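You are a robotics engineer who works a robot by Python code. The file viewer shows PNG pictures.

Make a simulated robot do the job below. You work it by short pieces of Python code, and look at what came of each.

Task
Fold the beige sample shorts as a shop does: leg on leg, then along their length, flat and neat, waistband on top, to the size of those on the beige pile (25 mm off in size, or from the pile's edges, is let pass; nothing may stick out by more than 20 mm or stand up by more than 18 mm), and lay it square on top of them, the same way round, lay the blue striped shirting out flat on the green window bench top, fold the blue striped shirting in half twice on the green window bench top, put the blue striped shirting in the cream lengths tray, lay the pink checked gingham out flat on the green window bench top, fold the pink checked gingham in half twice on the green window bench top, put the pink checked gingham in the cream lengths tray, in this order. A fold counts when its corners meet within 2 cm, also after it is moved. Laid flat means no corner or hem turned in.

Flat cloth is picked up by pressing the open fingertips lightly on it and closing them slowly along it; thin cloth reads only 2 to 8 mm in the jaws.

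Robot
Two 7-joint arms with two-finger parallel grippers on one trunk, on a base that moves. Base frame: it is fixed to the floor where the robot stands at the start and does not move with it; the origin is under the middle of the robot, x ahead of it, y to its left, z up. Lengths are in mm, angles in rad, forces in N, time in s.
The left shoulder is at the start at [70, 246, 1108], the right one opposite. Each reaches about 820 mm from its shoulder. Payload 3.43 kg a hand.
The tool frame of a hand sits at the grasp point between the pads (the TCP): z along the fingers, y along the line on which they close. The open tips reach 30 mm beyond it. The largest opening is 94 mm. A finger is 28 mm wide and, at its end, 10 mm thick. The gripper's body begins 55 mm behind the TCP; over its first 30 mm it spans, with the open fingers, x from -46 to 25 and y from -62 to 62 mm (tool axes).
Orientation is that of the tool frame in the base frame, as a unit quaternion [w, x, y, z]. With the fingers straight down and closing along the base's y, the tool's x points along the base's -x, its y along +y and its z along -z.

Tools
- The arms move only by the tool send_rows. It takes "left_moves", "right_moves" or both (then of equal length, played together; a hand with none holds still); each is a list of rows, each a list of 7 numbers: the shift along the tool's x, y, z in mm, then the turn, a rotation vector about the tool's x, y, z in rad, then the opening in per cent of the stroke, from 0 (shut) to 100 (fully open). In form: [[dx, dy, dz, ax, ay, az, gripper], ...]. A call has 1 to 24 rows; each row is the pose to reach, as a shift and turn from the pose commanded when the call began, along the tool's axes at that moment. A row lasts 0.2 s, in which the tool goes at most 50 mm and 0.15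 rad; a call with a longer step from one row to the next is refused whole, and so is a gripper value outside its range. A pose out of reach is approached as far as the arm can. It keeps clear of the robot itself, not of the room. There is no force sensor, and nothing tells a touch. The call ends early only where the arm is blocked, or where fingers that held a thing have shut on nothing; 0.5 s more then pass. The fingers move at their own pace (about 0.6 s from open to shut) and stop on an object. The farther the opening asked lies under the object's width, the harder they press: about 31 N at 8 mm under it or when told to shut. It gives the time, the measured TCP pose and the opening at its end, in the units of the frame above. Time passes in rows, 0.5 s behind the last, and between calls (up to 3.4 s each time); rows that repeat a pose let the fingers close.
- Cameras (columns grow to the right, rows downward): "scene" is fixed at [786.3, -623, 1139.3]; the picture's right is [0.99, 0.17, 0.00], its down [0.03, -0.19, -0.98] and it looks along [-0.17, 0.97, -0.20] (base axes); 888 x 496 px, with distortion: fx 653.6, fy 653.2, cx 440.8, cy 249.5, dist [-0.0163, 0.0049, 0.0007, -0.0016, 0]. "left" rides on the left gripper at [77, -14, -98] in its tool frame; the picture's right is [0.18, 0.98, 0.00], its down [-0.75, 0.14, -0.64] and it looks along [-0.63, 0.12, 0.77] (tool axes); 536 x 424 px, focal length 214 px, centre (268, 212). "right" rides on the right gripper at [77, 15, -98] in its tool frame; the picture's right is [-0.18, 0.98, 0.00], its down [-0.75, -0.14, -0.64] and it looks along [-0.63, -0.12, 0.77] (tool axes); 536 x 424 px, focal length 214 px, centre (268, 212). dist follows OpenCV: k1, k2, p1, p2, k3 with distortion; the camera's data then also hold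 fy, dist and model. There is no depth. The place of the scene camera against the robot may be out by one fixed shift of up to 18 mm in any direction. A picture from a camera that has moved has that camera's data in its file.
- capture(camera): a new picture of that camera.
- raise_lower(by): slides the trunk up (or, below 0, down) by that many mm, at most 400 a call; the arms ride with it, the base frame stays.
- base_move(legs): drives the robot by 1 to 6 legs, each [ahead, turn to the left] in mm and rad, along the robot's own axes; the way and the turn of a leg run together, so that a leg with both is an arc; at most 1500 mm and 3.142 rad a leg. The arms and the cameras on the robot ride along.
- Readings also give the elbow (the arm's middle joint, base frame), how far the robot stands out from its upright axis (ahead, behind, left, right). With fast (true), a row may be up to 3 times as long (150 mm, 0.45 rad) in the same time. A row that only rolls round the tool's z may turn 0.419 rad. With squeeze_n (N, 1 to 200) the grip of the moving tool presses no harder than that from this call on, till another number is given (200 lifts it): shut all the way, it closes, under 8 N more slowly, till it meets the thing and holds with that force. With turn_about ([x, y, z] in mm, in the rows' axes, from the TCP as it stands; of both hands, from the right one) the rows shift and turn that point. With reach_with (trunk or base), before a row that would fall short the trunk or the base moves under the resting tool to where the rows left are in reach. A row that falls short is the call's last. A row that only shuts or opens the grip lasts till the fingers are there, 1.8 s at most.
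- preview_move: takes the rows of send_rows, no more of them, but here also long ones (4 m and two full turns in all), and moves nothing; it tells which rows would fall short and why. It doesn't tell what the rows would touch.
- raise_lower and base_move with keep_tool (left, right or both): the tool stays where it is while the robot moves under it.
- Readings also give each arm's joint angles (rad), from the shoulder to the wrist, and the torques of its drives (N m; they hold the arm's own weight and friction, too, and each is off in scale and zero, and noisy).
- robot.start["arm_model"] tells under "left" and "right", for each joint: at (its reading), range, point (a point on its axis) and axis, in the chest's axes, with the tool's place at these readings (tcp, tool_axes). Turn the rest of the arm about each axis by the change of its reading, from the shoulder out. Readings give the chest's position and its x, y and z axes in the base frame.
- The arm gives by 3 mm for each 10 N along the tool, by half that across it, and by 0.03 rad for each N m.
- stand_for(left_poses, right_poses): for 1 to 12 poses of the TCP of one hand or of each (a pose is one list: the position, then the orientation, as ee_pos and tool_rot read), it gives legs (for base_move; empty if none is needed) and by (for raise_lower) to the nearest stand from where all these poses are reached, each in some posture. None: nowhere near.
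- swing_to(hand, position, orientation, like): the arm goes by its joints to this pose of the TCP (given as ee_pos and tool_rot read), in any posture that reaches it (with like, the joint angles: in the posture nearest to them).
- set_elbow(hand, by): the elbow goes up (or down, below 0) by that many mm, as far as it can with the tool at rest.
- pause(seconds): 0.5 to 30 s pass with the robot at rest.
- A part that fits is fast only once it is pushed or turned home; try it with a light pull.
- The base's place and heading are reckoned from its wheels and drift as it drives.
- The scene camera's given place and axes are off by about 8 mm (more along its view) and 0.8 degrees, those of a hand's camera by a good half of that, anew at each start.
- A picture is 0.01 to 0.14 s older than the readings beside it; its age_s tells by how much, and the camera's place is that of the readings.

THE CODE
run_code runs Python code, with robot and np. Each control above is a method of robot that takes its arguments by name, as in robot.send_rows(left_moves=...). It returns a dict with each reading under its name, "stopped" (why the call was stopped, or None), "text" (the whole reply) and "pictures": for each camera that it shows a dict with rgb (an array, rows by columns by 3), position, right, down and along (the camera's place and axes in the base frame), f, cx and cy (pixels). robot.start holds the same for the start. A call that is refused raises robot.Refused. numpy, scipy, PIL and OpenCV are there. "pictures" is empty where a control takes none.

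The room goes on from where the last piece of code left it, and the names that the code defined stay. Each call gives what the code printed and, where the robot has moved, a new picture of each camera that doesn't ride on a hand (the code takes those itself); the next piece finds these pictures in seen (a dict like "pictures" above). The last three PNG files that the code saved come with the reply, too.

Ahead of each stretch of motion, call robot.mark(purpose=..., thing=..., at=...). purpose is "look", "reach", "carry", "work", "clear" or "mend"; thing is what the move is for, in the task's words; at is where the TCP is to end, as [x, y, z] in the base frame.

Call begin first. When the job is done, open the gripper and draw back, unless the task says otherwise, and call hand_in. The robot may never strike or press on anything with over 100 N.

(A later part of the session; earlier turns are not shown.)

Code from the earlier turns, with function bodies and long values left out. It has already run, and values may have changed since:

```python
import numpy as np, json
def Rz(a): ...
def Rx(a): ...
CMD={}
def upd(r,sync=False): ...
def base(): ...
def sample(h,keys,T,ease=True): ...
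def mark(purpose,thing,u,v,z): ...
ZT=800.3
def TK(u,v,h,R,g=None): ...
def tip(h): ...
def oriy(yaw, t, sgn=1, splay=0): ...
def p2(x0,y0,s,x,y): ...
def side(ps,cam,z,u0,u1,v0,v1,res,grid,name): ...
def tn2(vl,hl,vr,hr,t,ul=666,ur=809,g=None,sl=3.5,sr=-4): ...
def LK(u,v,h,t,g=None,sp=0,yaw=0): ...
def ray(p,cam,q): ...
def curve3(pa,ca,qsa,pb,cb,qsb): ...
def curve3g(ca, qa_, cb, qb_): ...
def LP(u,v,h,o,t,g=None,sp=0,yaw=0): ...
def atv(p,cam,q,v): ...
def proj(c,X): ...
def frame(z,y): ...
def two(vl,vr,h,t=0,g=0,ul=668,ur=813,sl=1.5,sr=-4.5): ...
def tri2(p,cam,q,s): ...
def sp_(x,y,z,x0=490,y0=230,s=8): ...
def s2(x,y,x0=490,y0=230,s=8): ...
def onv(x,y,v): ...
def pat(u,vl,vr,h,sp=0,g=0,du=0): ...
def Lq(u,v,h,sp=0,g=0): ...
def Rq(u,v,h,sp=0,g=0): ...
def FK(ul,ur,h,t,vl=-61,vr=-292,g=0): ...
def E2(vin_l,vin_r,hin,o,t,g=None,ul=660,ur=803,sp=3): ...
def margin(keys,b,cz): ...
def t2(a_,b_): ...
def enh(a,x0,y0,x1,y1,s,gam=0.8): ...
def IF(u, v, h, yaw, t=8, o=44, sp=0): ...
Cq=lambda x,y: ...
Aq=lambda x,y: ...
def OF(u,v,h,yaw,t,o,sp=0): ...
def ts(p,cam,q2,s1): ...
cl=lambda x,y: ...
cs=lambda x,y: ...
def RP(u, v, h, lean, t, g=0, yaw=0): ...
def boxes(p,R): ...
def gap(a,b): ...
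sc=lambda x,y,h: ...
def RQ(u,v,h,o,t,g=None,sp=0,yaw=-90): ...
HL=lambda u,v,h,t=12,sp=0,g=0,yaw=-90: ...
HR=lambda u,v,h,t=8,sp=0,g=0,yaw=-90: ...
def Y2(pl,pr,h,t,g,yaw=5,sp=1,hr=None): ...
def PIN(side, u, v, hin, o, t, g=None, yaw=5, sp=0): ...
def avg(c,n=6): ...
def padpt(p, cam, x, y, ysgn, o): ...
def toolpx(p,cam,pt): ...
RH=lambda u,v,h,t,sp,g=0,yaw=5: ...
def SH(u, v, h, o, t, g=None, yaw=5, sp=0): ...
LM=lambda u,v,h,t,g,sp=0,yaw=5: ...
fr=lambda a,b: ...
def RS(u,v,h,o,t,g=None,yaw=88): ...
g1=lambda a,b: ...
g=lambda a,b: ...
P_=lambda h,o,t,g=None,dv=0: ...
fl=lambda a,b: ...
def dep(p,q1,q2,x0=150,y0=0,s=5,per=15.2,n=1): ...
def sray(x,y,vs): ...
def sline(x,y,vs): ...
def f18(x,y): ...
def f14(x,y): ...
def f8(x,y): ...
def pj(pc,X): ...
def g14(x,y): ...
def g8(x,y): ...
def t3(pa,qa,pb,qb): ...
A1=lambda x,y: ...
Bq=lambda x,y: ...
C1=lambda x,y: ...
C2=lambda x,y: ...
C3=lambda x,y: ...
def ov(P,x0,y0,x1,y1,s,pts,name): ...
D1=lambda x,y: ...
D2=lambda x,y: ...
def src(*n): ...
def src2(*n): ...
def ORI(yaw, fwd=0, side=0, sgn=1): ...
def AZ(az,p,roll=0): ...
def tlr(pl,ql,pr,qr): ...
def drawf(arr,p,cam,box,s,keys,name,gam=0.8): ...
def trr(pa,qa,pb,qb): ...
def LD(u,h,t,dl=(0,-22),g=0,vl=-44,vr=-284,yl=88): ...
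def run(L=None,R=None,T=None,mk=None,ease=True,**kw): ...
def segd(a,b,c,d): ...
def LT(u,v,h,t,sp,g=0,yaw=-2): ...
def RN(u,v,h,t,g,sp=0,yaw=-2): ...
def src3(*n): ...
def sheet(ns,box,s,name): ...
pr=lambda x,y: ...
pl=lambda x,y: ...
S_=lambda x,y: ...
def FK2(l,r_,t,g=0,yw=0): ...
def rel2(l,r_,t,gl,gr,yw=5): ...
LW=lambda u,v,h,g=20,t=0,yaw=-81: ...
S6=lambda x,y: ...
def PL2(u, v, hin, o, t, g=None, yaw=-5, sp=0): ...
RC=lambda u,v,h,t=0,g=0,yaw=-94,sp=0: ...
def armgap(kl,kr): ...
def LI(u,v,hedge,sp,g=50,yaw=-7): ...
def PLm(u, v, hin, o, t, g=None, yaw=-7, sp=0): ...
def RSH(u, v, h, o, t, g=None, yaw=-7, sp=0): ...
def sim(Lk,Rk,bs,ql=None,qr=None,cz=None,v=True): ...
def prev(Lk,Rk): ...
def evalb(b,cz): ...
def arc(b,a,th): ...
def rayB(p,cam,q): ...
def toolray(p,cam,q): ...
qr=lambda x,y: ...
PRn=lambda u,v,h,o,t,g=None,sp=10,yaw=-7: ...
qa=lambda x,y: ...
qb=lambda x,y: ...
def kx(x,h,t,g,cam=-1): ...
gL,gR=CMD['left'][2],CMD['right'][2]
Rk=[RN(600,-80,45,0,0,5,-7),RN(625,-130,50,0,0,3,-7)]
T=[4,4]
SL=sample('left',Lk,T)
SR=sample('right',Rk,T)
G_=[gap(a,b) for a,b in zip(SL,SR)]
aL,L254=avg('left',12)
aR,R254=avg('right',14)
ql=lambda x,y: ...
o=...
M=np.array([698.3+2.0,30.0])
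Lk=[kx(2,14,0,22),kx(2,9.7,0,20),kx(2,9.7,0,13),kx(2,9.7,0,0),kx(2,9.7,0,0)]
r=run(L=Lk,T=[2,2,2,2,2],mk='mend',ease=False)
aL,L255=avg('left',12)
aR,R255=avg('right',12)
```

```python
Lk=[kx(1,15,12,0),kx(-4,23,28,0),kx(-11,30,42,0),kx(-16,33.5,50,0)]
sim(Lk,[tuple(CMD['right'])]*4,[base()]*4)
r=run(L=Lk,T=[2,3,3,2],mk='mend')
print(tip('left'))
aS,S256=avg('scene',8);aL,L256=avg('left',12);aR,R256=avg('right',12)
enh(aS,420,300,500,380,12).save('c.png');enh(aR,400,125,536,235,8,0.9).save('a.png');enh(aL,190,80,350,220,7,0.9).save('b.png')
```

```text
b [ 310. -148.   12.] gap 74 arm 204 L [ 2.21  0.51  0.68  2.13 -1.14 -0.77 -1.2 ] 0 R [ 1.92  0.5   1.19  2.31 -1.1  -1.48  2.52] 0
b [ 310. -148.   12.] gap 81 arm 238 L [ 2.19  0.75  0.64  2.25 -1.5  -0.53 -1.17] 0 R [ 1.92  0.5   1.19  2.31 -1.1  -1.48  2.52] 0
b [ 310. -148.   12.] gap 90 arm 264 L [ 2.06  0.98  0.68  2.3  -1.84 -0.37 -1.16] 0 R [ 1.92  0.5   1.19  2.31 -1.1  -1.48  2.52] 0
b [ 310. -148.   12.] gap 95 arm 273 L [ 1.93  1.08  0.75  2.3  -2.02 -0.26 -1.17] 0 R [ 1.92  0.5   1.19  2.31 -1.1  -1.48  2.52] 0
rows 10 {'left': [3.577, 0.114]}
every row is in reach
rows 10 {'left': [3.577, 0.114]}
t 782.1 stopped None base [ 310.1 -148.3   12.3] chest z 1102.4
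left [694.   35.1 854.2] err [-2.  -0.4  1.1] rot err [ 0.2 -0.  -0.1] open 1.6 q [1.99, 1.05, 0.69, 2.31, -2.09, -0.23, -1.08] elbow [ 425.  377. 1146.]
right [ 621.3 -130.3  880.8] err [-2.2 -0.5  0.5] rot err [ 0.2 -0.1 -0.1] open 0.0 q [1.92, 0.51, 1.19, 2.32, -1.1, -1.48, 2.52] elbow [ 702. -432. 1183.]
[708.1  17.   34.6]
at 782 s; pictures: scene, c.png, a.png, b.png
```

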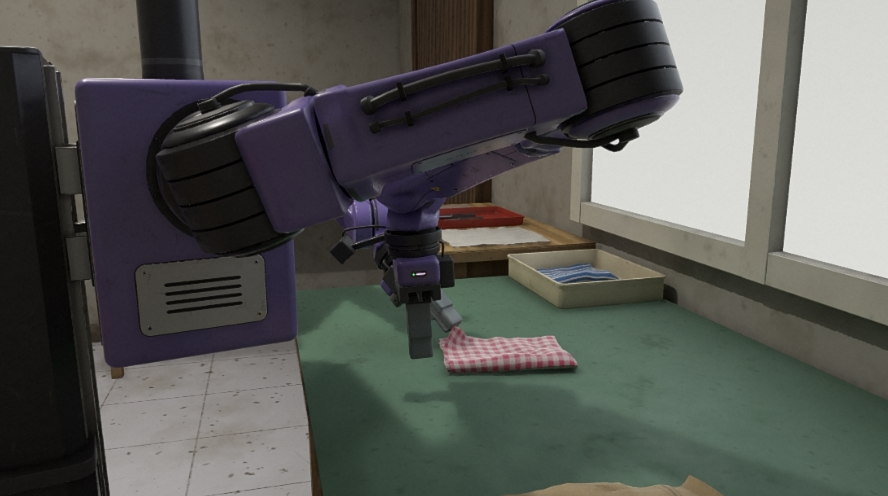

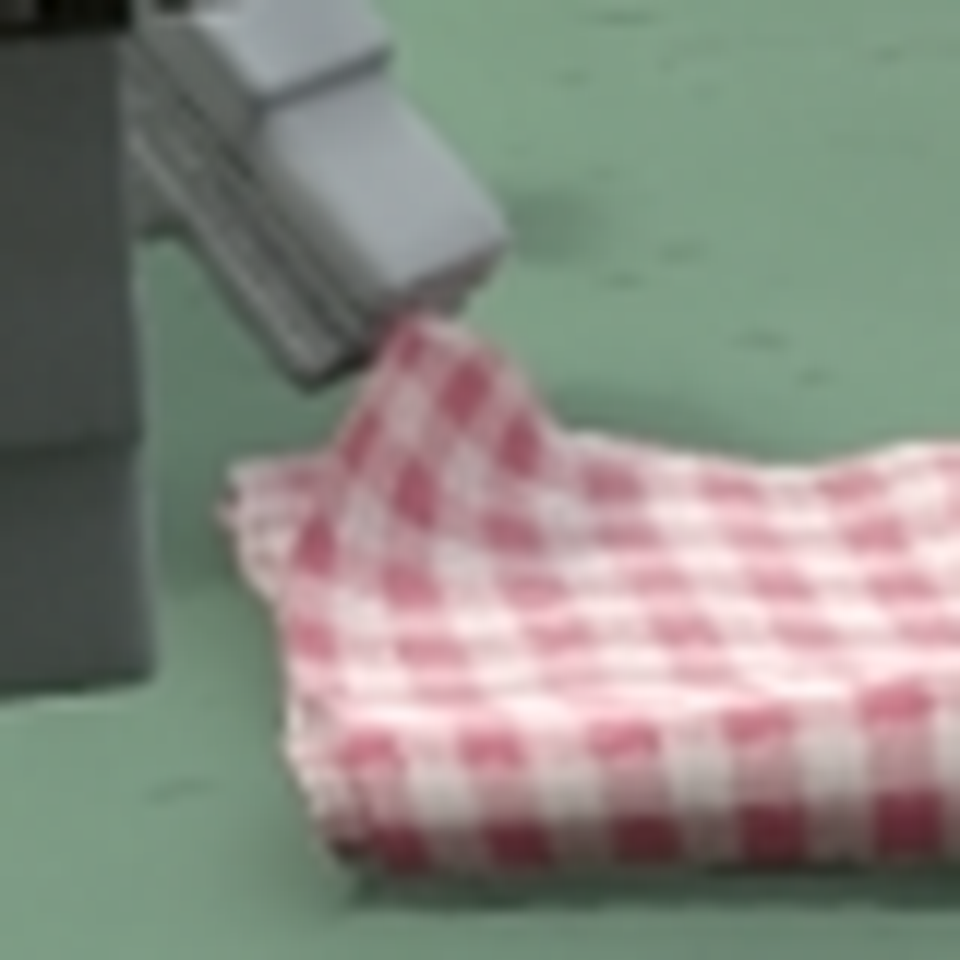

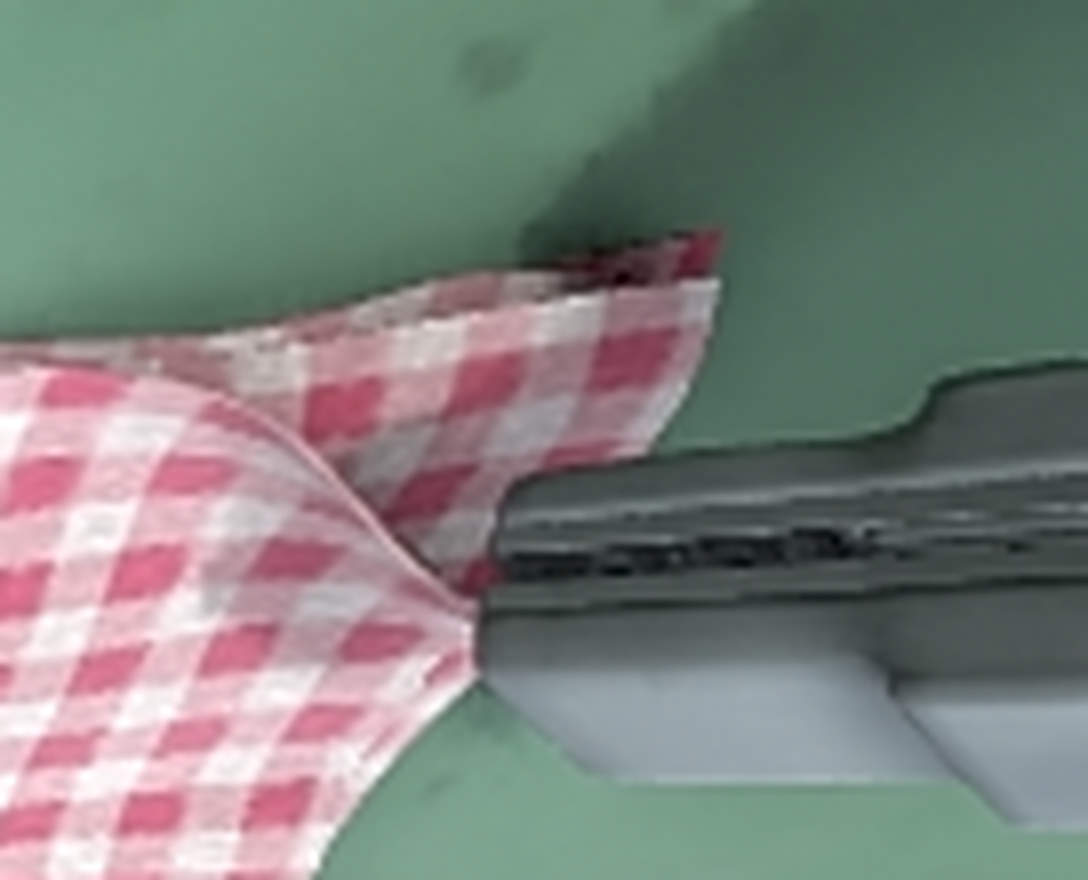

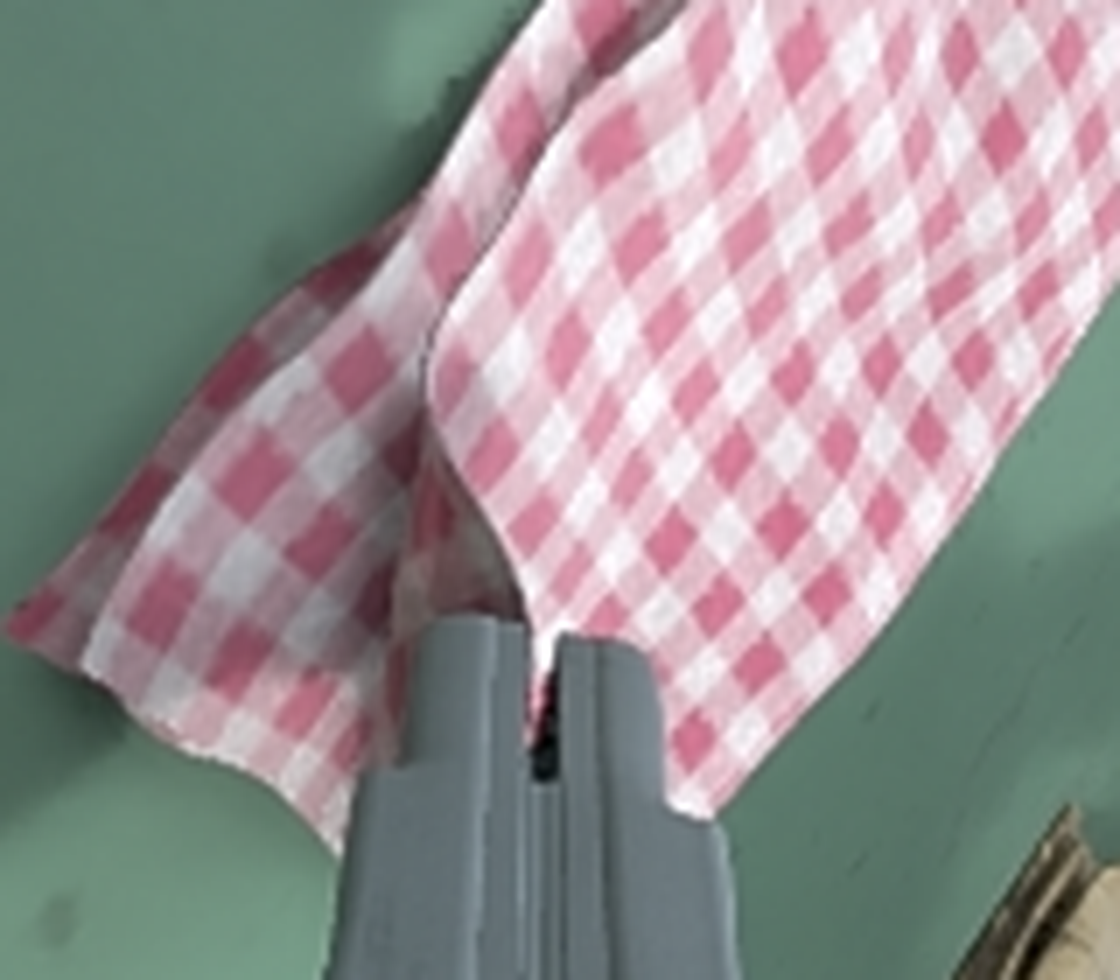

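```python
qr=lambda x,y:p2(400,125,8,x,y);qs=lambda x,y:(420+x/12-.5,300+y/12-.5)
n=np.array([np.cos(np.radians(128)),np.sin(np.radians(128))]);tt=np.array([n[1],-n[0]]);M0=np.array([698.3,30.0])
for nm,a,b in[('r7',(380,643),(468,385)),('s7',(320,722),(520,447)),('r6',(295,560),(415,490)),('s6',(238,650),(510,530)),('r5',(185,475),(405,585)),('t7',(277,808),(610,482))]:
    X,res=ts(R256,'right',qr(*a),qs(*b));print(nm,X,res,'x',round((X[:2]-M0)@n,1),'along',round((X[:2]-M0)@tt,1))
X=tip('left');print('tip x',(X[:2]-M0)@n,X[2])
for q in[(533,600),(505,540),(465,480),(435,420),(428,370),(445,310),(490,245)]:
    o,d=toolray(L256,'left',p2(190,80,7,*q));print(q,[(o+d*(x-o[0])/d[0]).round(1).tolist() for x in(10,15,20,25,30,40)])
```

```text
r7 [708.2   0.9  32.5] [1.7, 1.7] x -29.0 along -10.1
s7 [716.2  -3.3  29.1] [2.8, 2.8] x -37.3 along -6.4
r6 [700.9  -4.1  22.6] [0.1, 0.1] x -28.5 along -18.9
s6 [713.9  -6.3  19. ] [2.4, 2.4] x -38.2 along -10.1
r5 [697.4  -9.3  11.4] [1.0, 1.0] x -30.4 along -24.9
t7 [728.6  -5.4  26.7] [5.6, 5.6] x -46.6 along 2.1
tip x -16.277622255078878 34.6
(533, 600) [[10.0, 0.3, 42.5], [15.0, -0.6, 32.8], [20.0, -1.5, 23.2], [25.0, -2.4, 13.6], [30.0, -3.2, 3.9], [40.0, -5.0, -15.3]]
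(505, 540) [[10.0, -3.0, 55.3], [15.0, -3.6, 44.8], [20.0, -4.3, 34.3], [25.0, -4.9, 23.8], [30.0, -5.6, 13.3], [40.0, -6.9, -7.7]]
(465, 480) [[10.0, -8.0, 69.2], [15.0, -8.3, 57.8], [20.0, -8.7, 46.4], [25.0, -9.0, 34.9], [30.0, -9.3, 23.5], [40.0, -9.9, 0.6]]
(435, 420) [[10.0, -12.5, 85.5], [15.0, -12.5, 73.0], [20.0, -12.5, 60.4], [25.0, -12.5, 47.9], [30.0, -12.5, 35.4], [40.0, -12.6, 10.3]]
(428, 370) [[10.0, -14.3, 102.0], [15.0, -14.2, 88.4], [20.0, -14.1, 74.7], [25.0, -14.0, 61.1], [30.0, -13.9, 47.4], [40.0, -13.7, 20.1]]
(445, 310) [[10.0, -13.3, 127.1], [15.0, -13.3, 111.8], [20.0, -13.2, 96.4], [25.0, -13.2, 81.1], [30.0, -13.1, 65.8], [40.0, -13.1, 35.1]]
(490, 245) [[10.0, -7.6, 163.2], [15.0, -7.9, 145.5], [20.0, -8.3, 127.7], [25.0, -8.6, 109.9], [30.0, -9.0, 92.1], [40.0, -9.6, 56.6]]
at 782 s; pictures: none, as the robot has not moved
```

```python
def kfoot(x,h,t,o,dv=0):
    y=Rz(38)@Rx(-t)@np.array([0,1.,0]);p=M+x*n;m=np.array([p[0],p[1]+dv,h])-o/2*y
    return TK(*m,oriy(38,-t,-1,0),o)
def kx2(x,h,t,g,dv=0): p=M+x*n;return TK(p[0],p[1]+dv,h,oriy(38,-t,-1,0),g)
Lk=[kx2(-7,27,50,0,0.5),kx2(1.5,18.5,48,0,2),kx2(2,18,48,0,2.5),kfoot(2.5,17.3,46,15,2.5),kfoot(3,17.3,45,18,2.5),kfoot(19,28,42,18,2.5),kfoot(24,42,30,18,2.5)]
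r=run(L=Lk,T=[2,2,1,2,1,2,2],mk='mend',ease=False)
r=robot.pause(seconds=1.5);upd(r)
print(tip('left'))
aS,S257=avg('scene',12);aL,L257=avg('left',12);aR,R257=avg('right',12)
enh(aS,432,328,480,380,18).save('c.png');enh(aR,445,145,500,195,20,0.9).save('a.png');enh(aL,220,100,380,240,7,0.9).save('b.png')
```

```text
rows 12 {'left': [9.249, 0.105]}
every row is in reach
rows 12 {'left': [9.249, 0.105]}
t 785.2 stopped None base [ 310.1 -148.3   12.3] chest z 1103.3
left [678.9  57.  873.6] err [-2.2 -0.1  0.8] rot err [ 0.   0.  -0.1] open 18.1 q [2.42, 0.74, 0.45, 2.33, -1.35, -0.39, -1.36] elbow [ 448.  325. 1252.]
right [ 621.2 -130.   880.8] err [-2.2 -0.2  0.5] rot err [ 0.2 -0.1 -0.1] open 0.0 q [1.92, 0.51, 1.19, 2.32, -1.11, -1.47, 2.52] elbow [ 702. -432. 1183.]
[688.1  44.8  47.3]
at 787 s; pictures: scene, c.png, a.png, b.png
```

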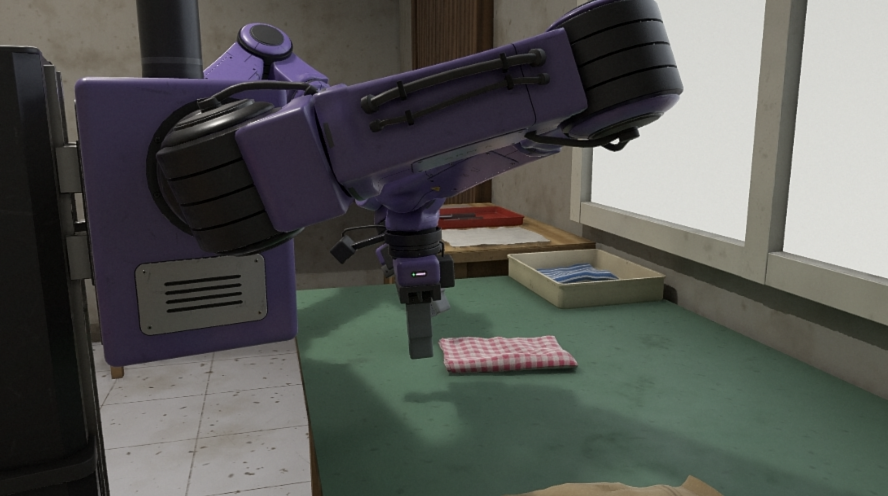

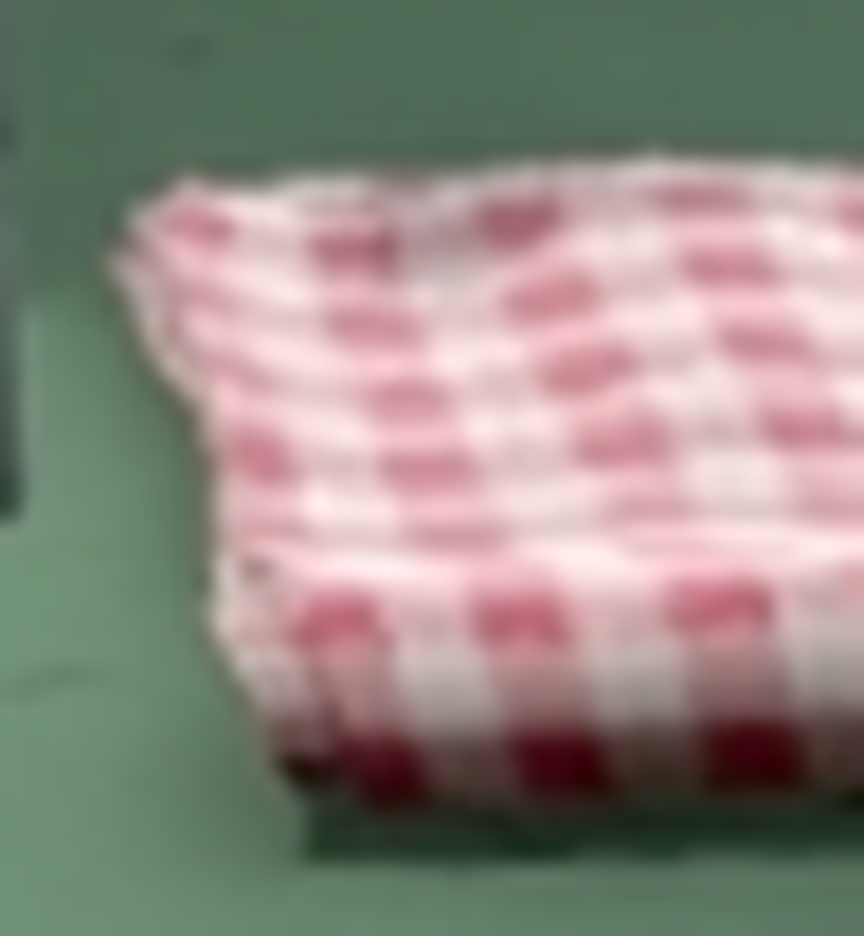

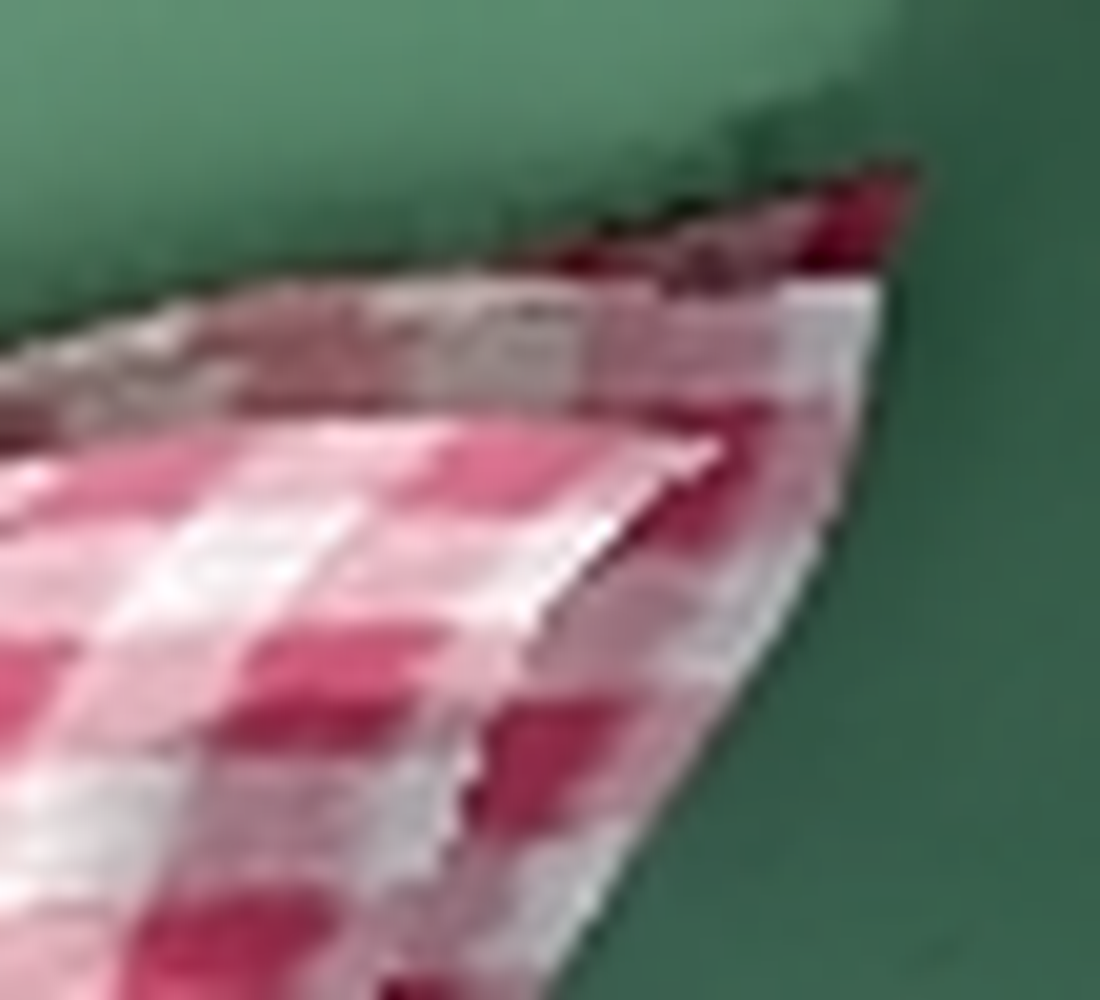

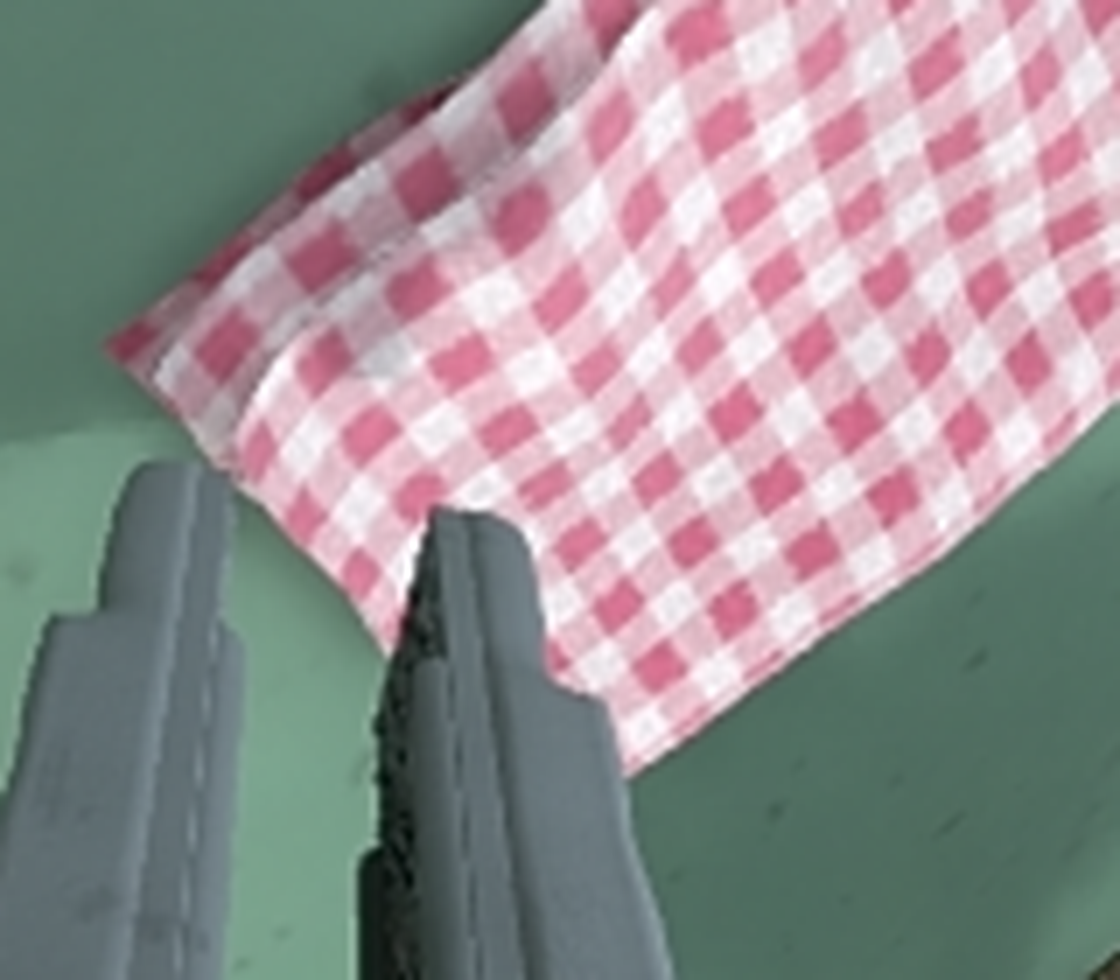

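```python
qr=lambda x,y:p2(445,145,20,x,y);ql=lambda x,y:p2(220,100,7,x,y)
P={}
for nm,a,b in[('NL',(103,348),(922,163)),('FR',(153,378),(884,275)),('NR',(228,470),(722,445)),('r7',(324,362),(325,685)),('e7',(259,448),(510,460))]:
    P[nm],res=tlr(L257,ql(*a),R257,qr(*b));print(nm,P[nm],res)
print('NR-NL',np.linalg.norm(P['NR']-P['NL']))
print('scene',ts(R257,'right',qr(722,445),(432+185/18-.5,328+180/18-.5)))
enh(aL,228,140,278,190,22,0.9).save('b.png')
```

```text
NL [690.7  48.8  -1.4] [0.2, 0.2]
FR [692.   44.4   3.6] [0.3, 0.3]
NR [690.4  32.9  12.2] [0.6, 0.6]
r7 [707.2  26.7   4.8] [0.3, 0.3]
e7 [693.7  28.3   7.8] [0.4, 0.4]
NR-NL 20.92510453976276
scene (array([689.8,  30.8,  15.4]), [1.3, 1.3])
at 787 s; pictures: b.png
```

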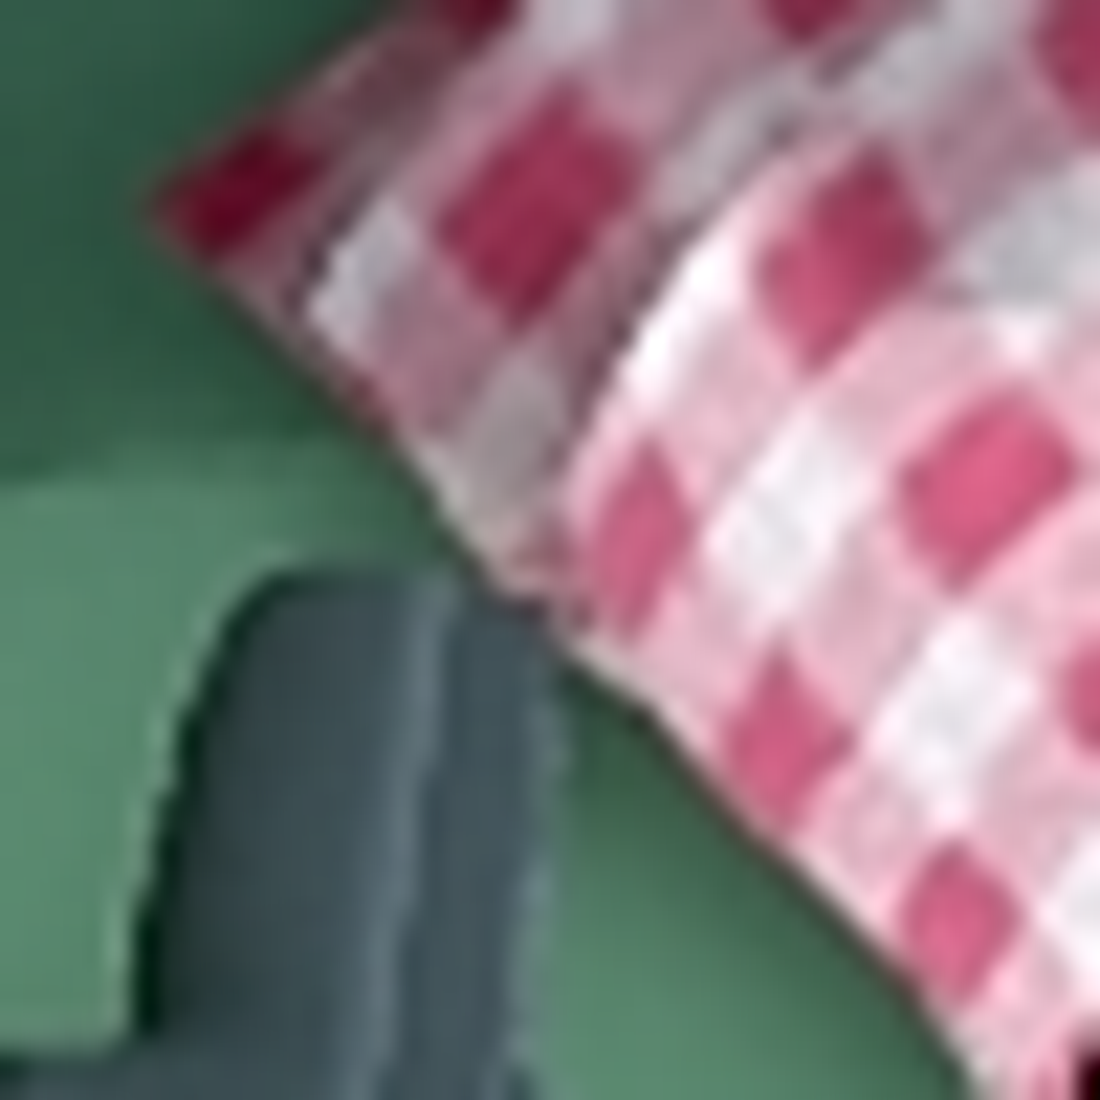

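```python
M=M0+np.array([2.0,0])-4.0*tt
Lk=[kfoot(14,16,27,19),kfoot(9,9.3,27,19),kfoot(0.8,9.0,27,18),kfoot(0.8,9.0,27,13)]
k=kfoot(0.8,9.0,27,2);Lk+=[(k[0],k[1],0.),(k[0],k[1],0.)]
r=run(L=Lk,T=[2,2,2,1,2,2],mk='mend',ease=False)
print(tip('left'))
aL,L258=avg('left',12);aR,R258=avg('right',12)
enh(aR,425,125,515,205,12,0.9).save('a.png');enh(aL,210,110,320,220,10,0.9).save('b.png')
```

```text
rows 11 {'left': [14.785, 0.026]}
every row is in reach
rows 11 {'left': [14.785, 0.026]}
t 788.9 stopped None base [ 310.1 -148.3   12.3] chest z 1103.3
left [686.7  37.8 837.7] err [-2.1 -0.4  1.2] rot err [-0.1 -0.4 -0.1] open 0.0 q [2.31, 0.54, 0.47, 2.26, -1.59, -0.3, -1.09] elbow [ 496.  286. 1255.]
right [ 621.2 -130.2  880.9] err [-2.2 -0.4  0.6] rot err [ 0.2 -0.1 -0.1] open 0.0 q [1.92, 0.51, 1.19, 2.32, -1.11, -1.47, 2.52] elbow [ 702. -432. 1184.]
[695.3  27.   10.7]
at 789 s; pictures: scene, a.png, b.png
```

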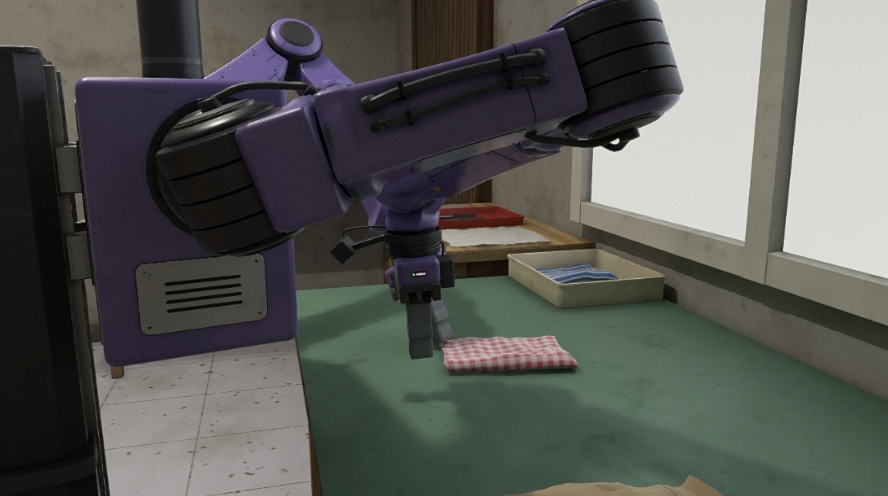

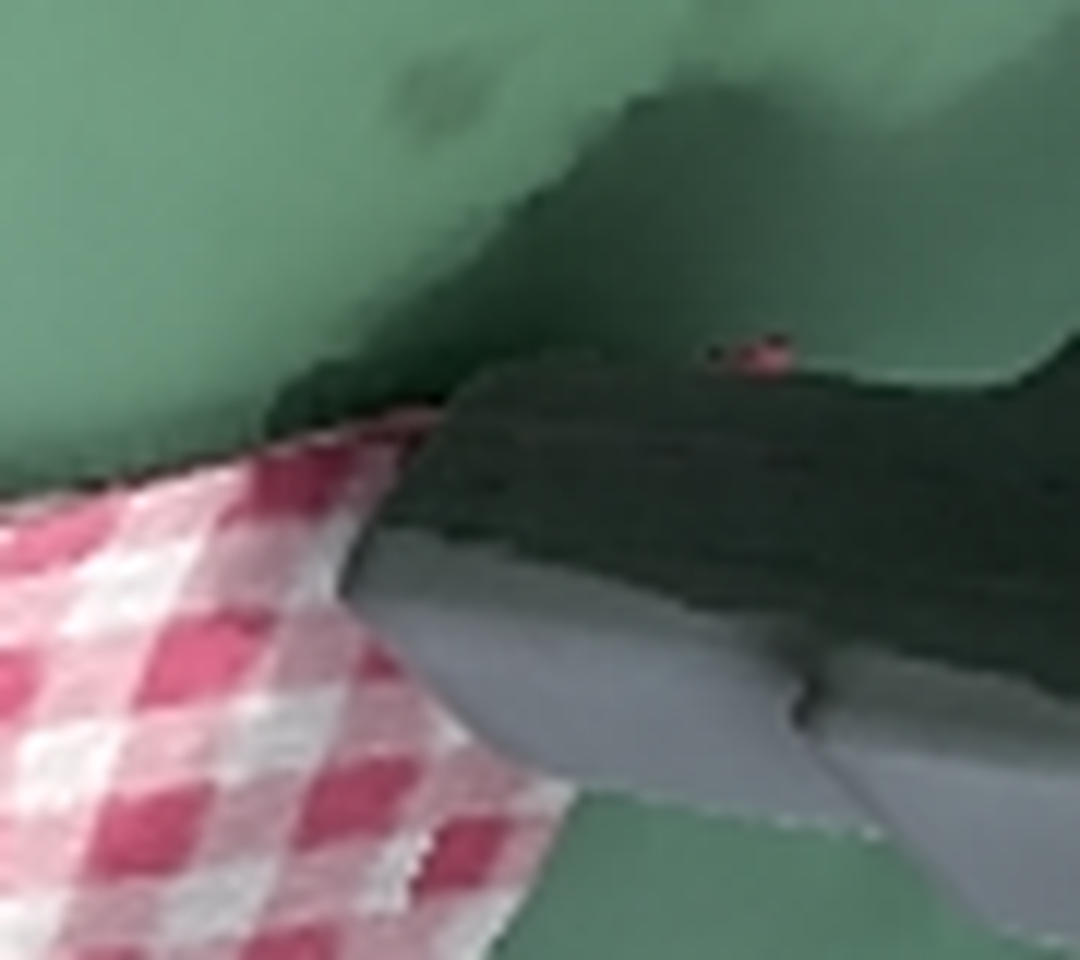

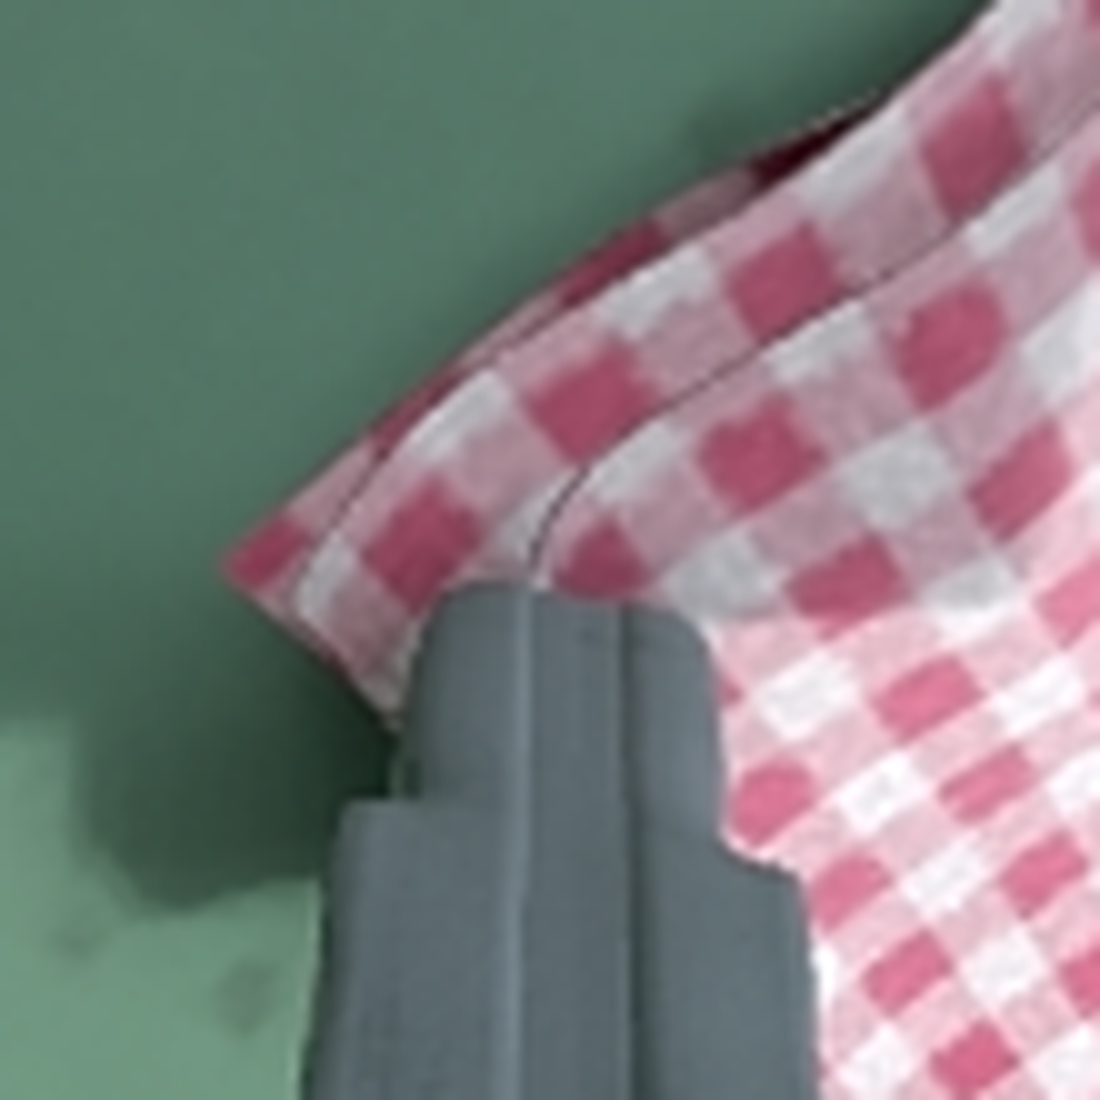

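```python
Lk=[kfoot(4,15,22,10),kfoot(17,15,16,24)]
r=run(L=Lk,T=[2,2],mk='mend',ease=False)
r=robot.pause(seconds=0.5);upd(r)
print(tip('left'))
aS,S259=avg('scene',12);aL,L259=avg('left',14);aR,R259=avg('right',14)
enh(aR,445,145,500,195,20,0.9).save('a.png');enh(aL,225,135,300,200,15,0.9).save('b.png');enh(aS,426,322,474,364,22).save('c.png')
```

```text
rows 4 {'left': [4.497, 0.052]}
every row is in reach
rows 4 {'left': [4.497, 0.052]}
t 790.5 stopped None base [ 310.1 -148.3   12.3] chest z 1103.3
left [686.5  37.8 848.6] err [-2.2 -0.5  1.2] rot err [ 0.  -0.2 -0. ] open 24.0 q [2.33, 0.46, 0.56, 2.2, -1.15, -0.55, -1.27] elbow [ 505.  265. 1268.]
right [ 621.2 -130.2  880.9] err [-2.2 -0.4  0.6] rot err [ 0.2 -0.1 -0.1] open 0.0 q [1.92, 0.51, 1.19, 2.32, -1.11, -1.47, 2.52] elbow [ 702. -432. 1184.]
[691.8  31.3  19.4]
at 791 s; pictures: scene, a.png, b.png, c.png
```

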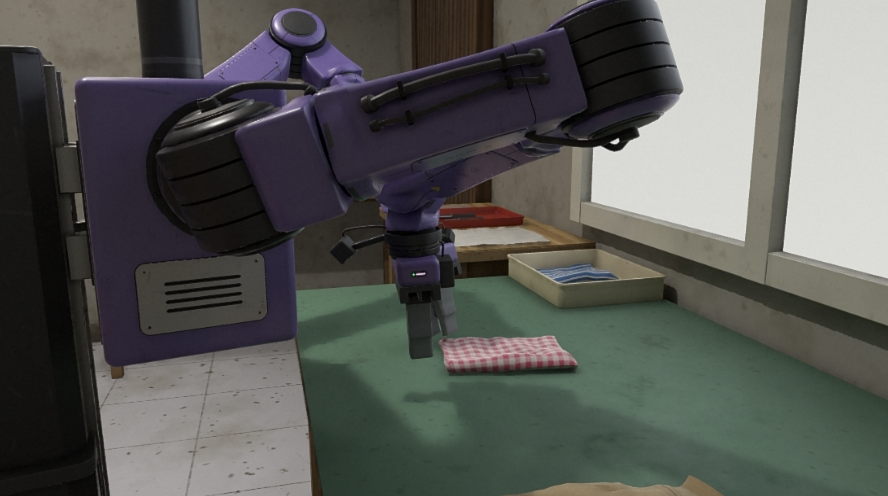

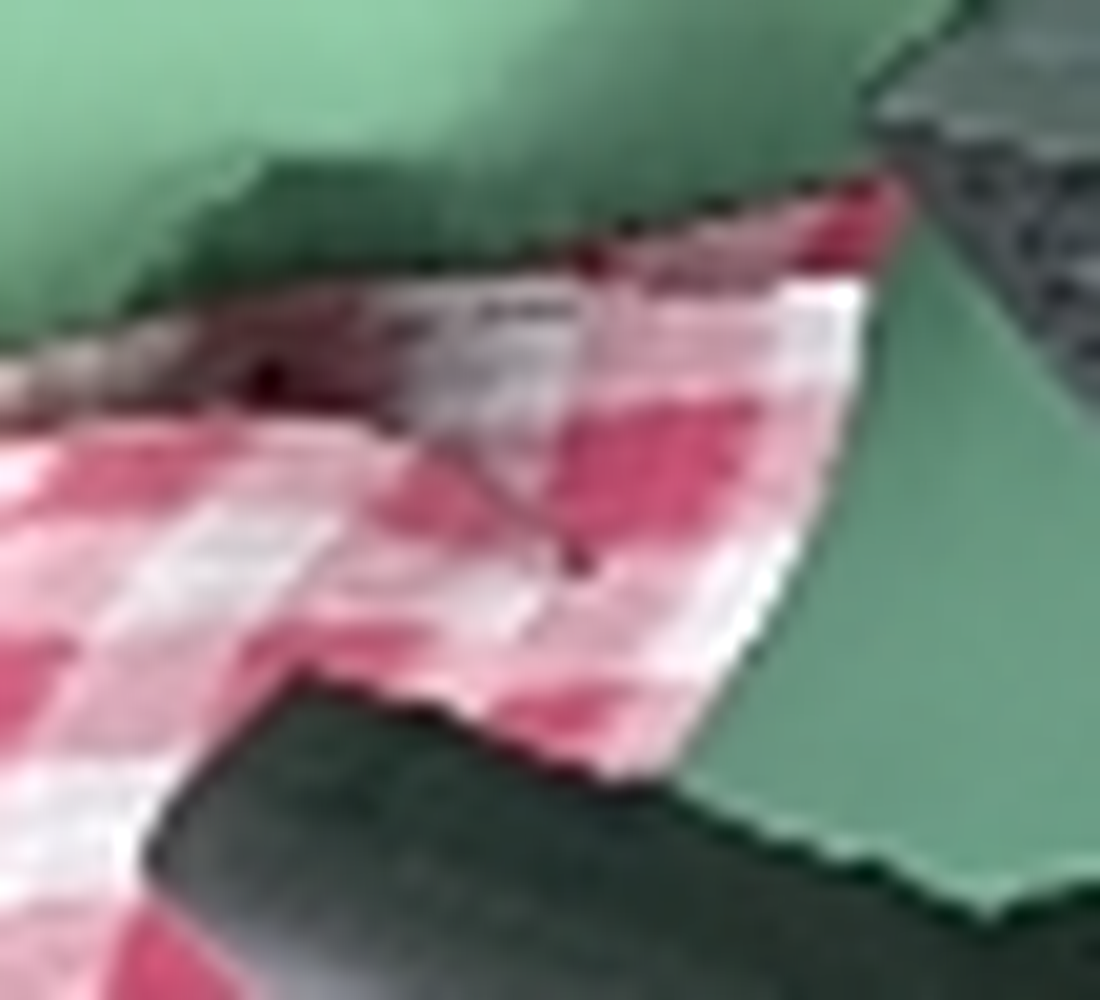

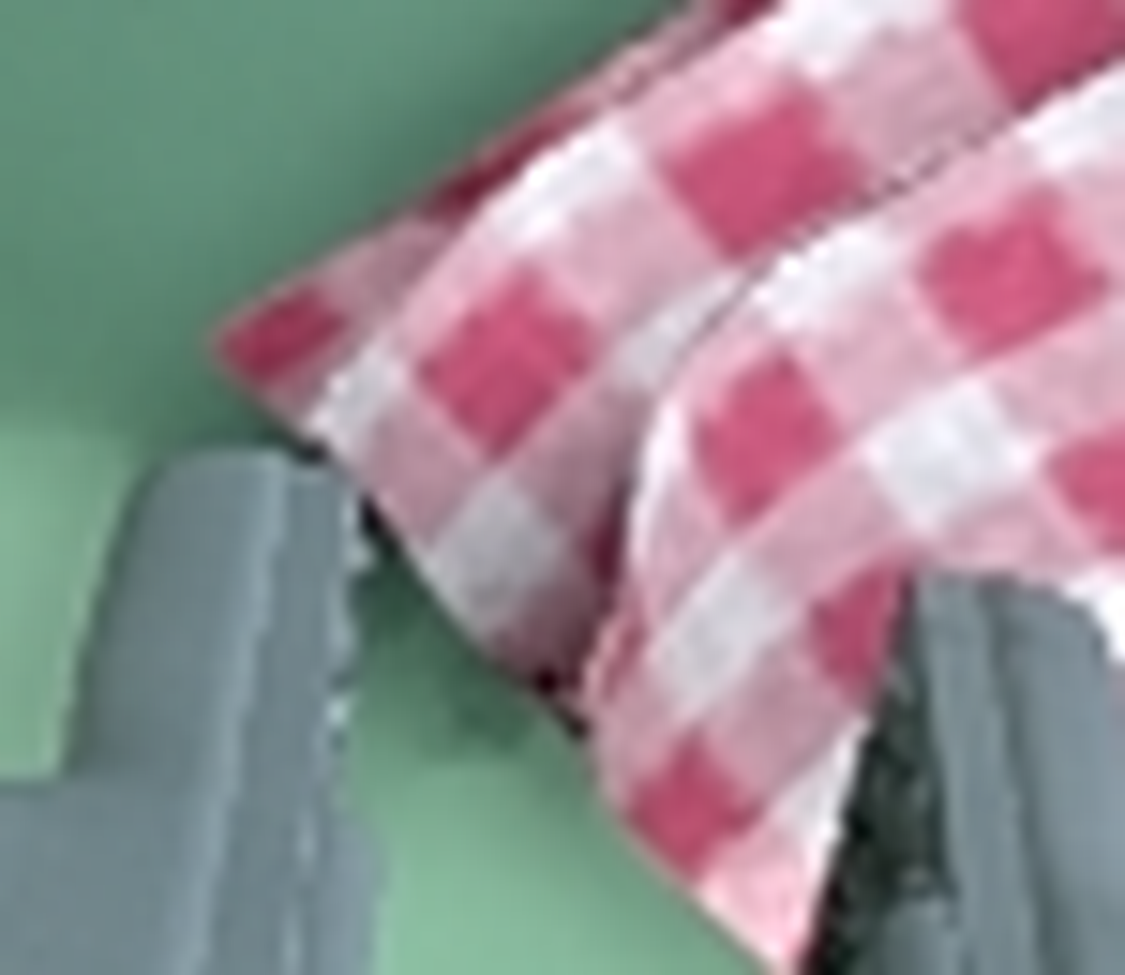

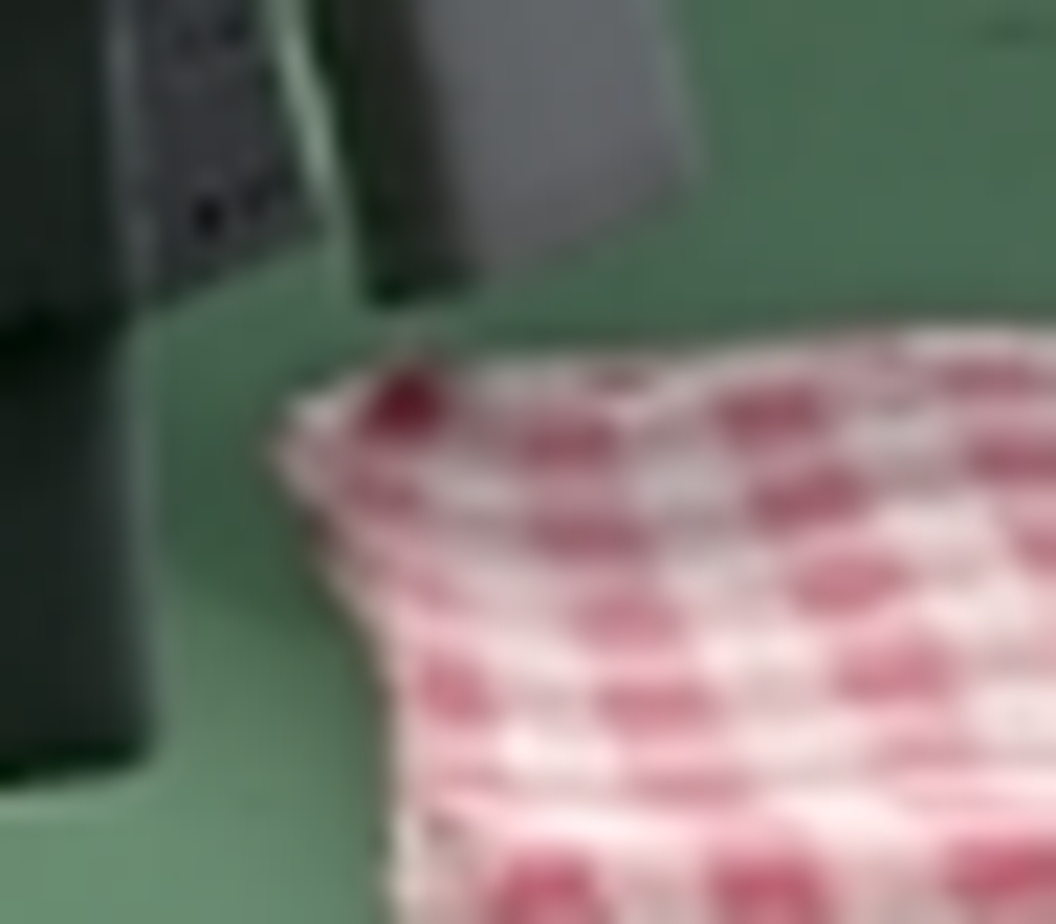

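```python
qr=lambda x,y:p2(445,145,20,x,y);ql=lambda x,y:p2(225,135,15,x,y)
for nm,a,b in[('NL',(208,350),(915,170)),('FR',(308,425),(868,280)),('NR',(588,690),(572,562)),('e6',(690,805),(140,465)),('r7',(762,435),(325,680))]:
    X,res=tlr(L259,ql(*a),R259,qr(*b));print(nm,X,res,'x',round((X[:2]-M0)@n,1),'along',round((X[:2]-M0)@tt,1))
print(ts(R259,'right',qr(572,562),(426+430/22-.5,322+350/22-.5)))
for nm,q in[('B',(672,385)),('A',(605,790)),('T',(588,690))]:
    o,d=rayB(L259,'left',ql(*q));print(nm,[ (round(((o+d*(h-o[2])/d[2])[:2]-M0)@n,1),round(((o+d*(h-o[2])/d[2])[:2]-M0)@tt,1),h) for h in(5,8,14,17)])
```

```text
NL [690.8  49.   -1.6] [0.2, 0.2] x 19.6 along 5.8
FR [692.3  44.7   2.9] [0.2, 0.2] x 15.3 along 4.3
NR [694.   28.3  12.9] [0.9, 0.9] x 1.3 along -4.4
e6 [690.1  14.3   6.4] [0.2, 0.2] x -7.3 along -16.1
r7 [707.2  27.1   4.2] [0.0, 0.0] x -7.8 along 5.2
(array([693.6,  25.8,  16.6]), [1.6, 1.6])
B [(np.float64(-2.0), np.float64(8.2), 5), (np.float64(-0.8), np.float64(9.7), 8), (np.float64(1.6), np.float64(12.9), 14), (np.float64(2.8), np.float64(14.4), 17)]
A [(np.float64(-3.0), np.float64(-16.1), 5), (np.float64(-1.8), np.float64(-14.0), 8), (np.float64(0.7), np.float64(-9.8), 14), (np.float64(1.9), np.float64(-7.7), 17)]
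T [(np.float64(-0.9), np.float64(-9.7), 5), (np.float64(0.3), np.float64(-7.7), 8), (np.float64(2.6), np.float64(-3.8), 14), (np.float64(3.8), np.float64(-1.9), 17)]
at 791 s; pictures: none, as the robot has not moved
```

```python
Lk=[kx2(1,17,4,24),kx2(0.5,9.2,0,21),kx2(0.5,9.2,0,13),kx2(0.5,9.2,0,0),kx2(0.5,9.2,0,0)]
r=run(L=Lk,T=[2,2,2,2,2],mk='mend',ease=False)
print(tip('left'))
aL,L260=avg('left',12);aR,R260=avg('right',12)
enh(aR,425,125,515,205,12,0.9).save('a.png');enh(aL,210,110,320,220,10,0.9).save('b.png')
```

```text
rows 10 {'left': [5.322, 0.105]}
every row is in reach
rows 10 {'left': [5.322, 0.105]}
t 794.3 stopped None base [ 310.1 -148.3   12.3] chest z 1103.3
left [694.5  27.5 840.7] err [-2.4 -0.4  1.2] rot err [ 0.2 -0.3  0.1] open 1.6 q [2.26, 0.26, 0.65, 2.01, -0.84, -0.87, -1.25] elbow [ 541.  212. 1266.]
right [ 621.3 -130.2  880.9] err [-2.1 -0.4  0.6] rot err [ 0.2 -0.1 -0.1] open 0.0 q [1.92, 0.51, 1.19, 2.32, -1.11, -1.47, 2.52] elbow [ 702. -432. 1184.]
[694.6  27.6  10.4]
at 794 s; pictures: scene, a.png, b.png
```

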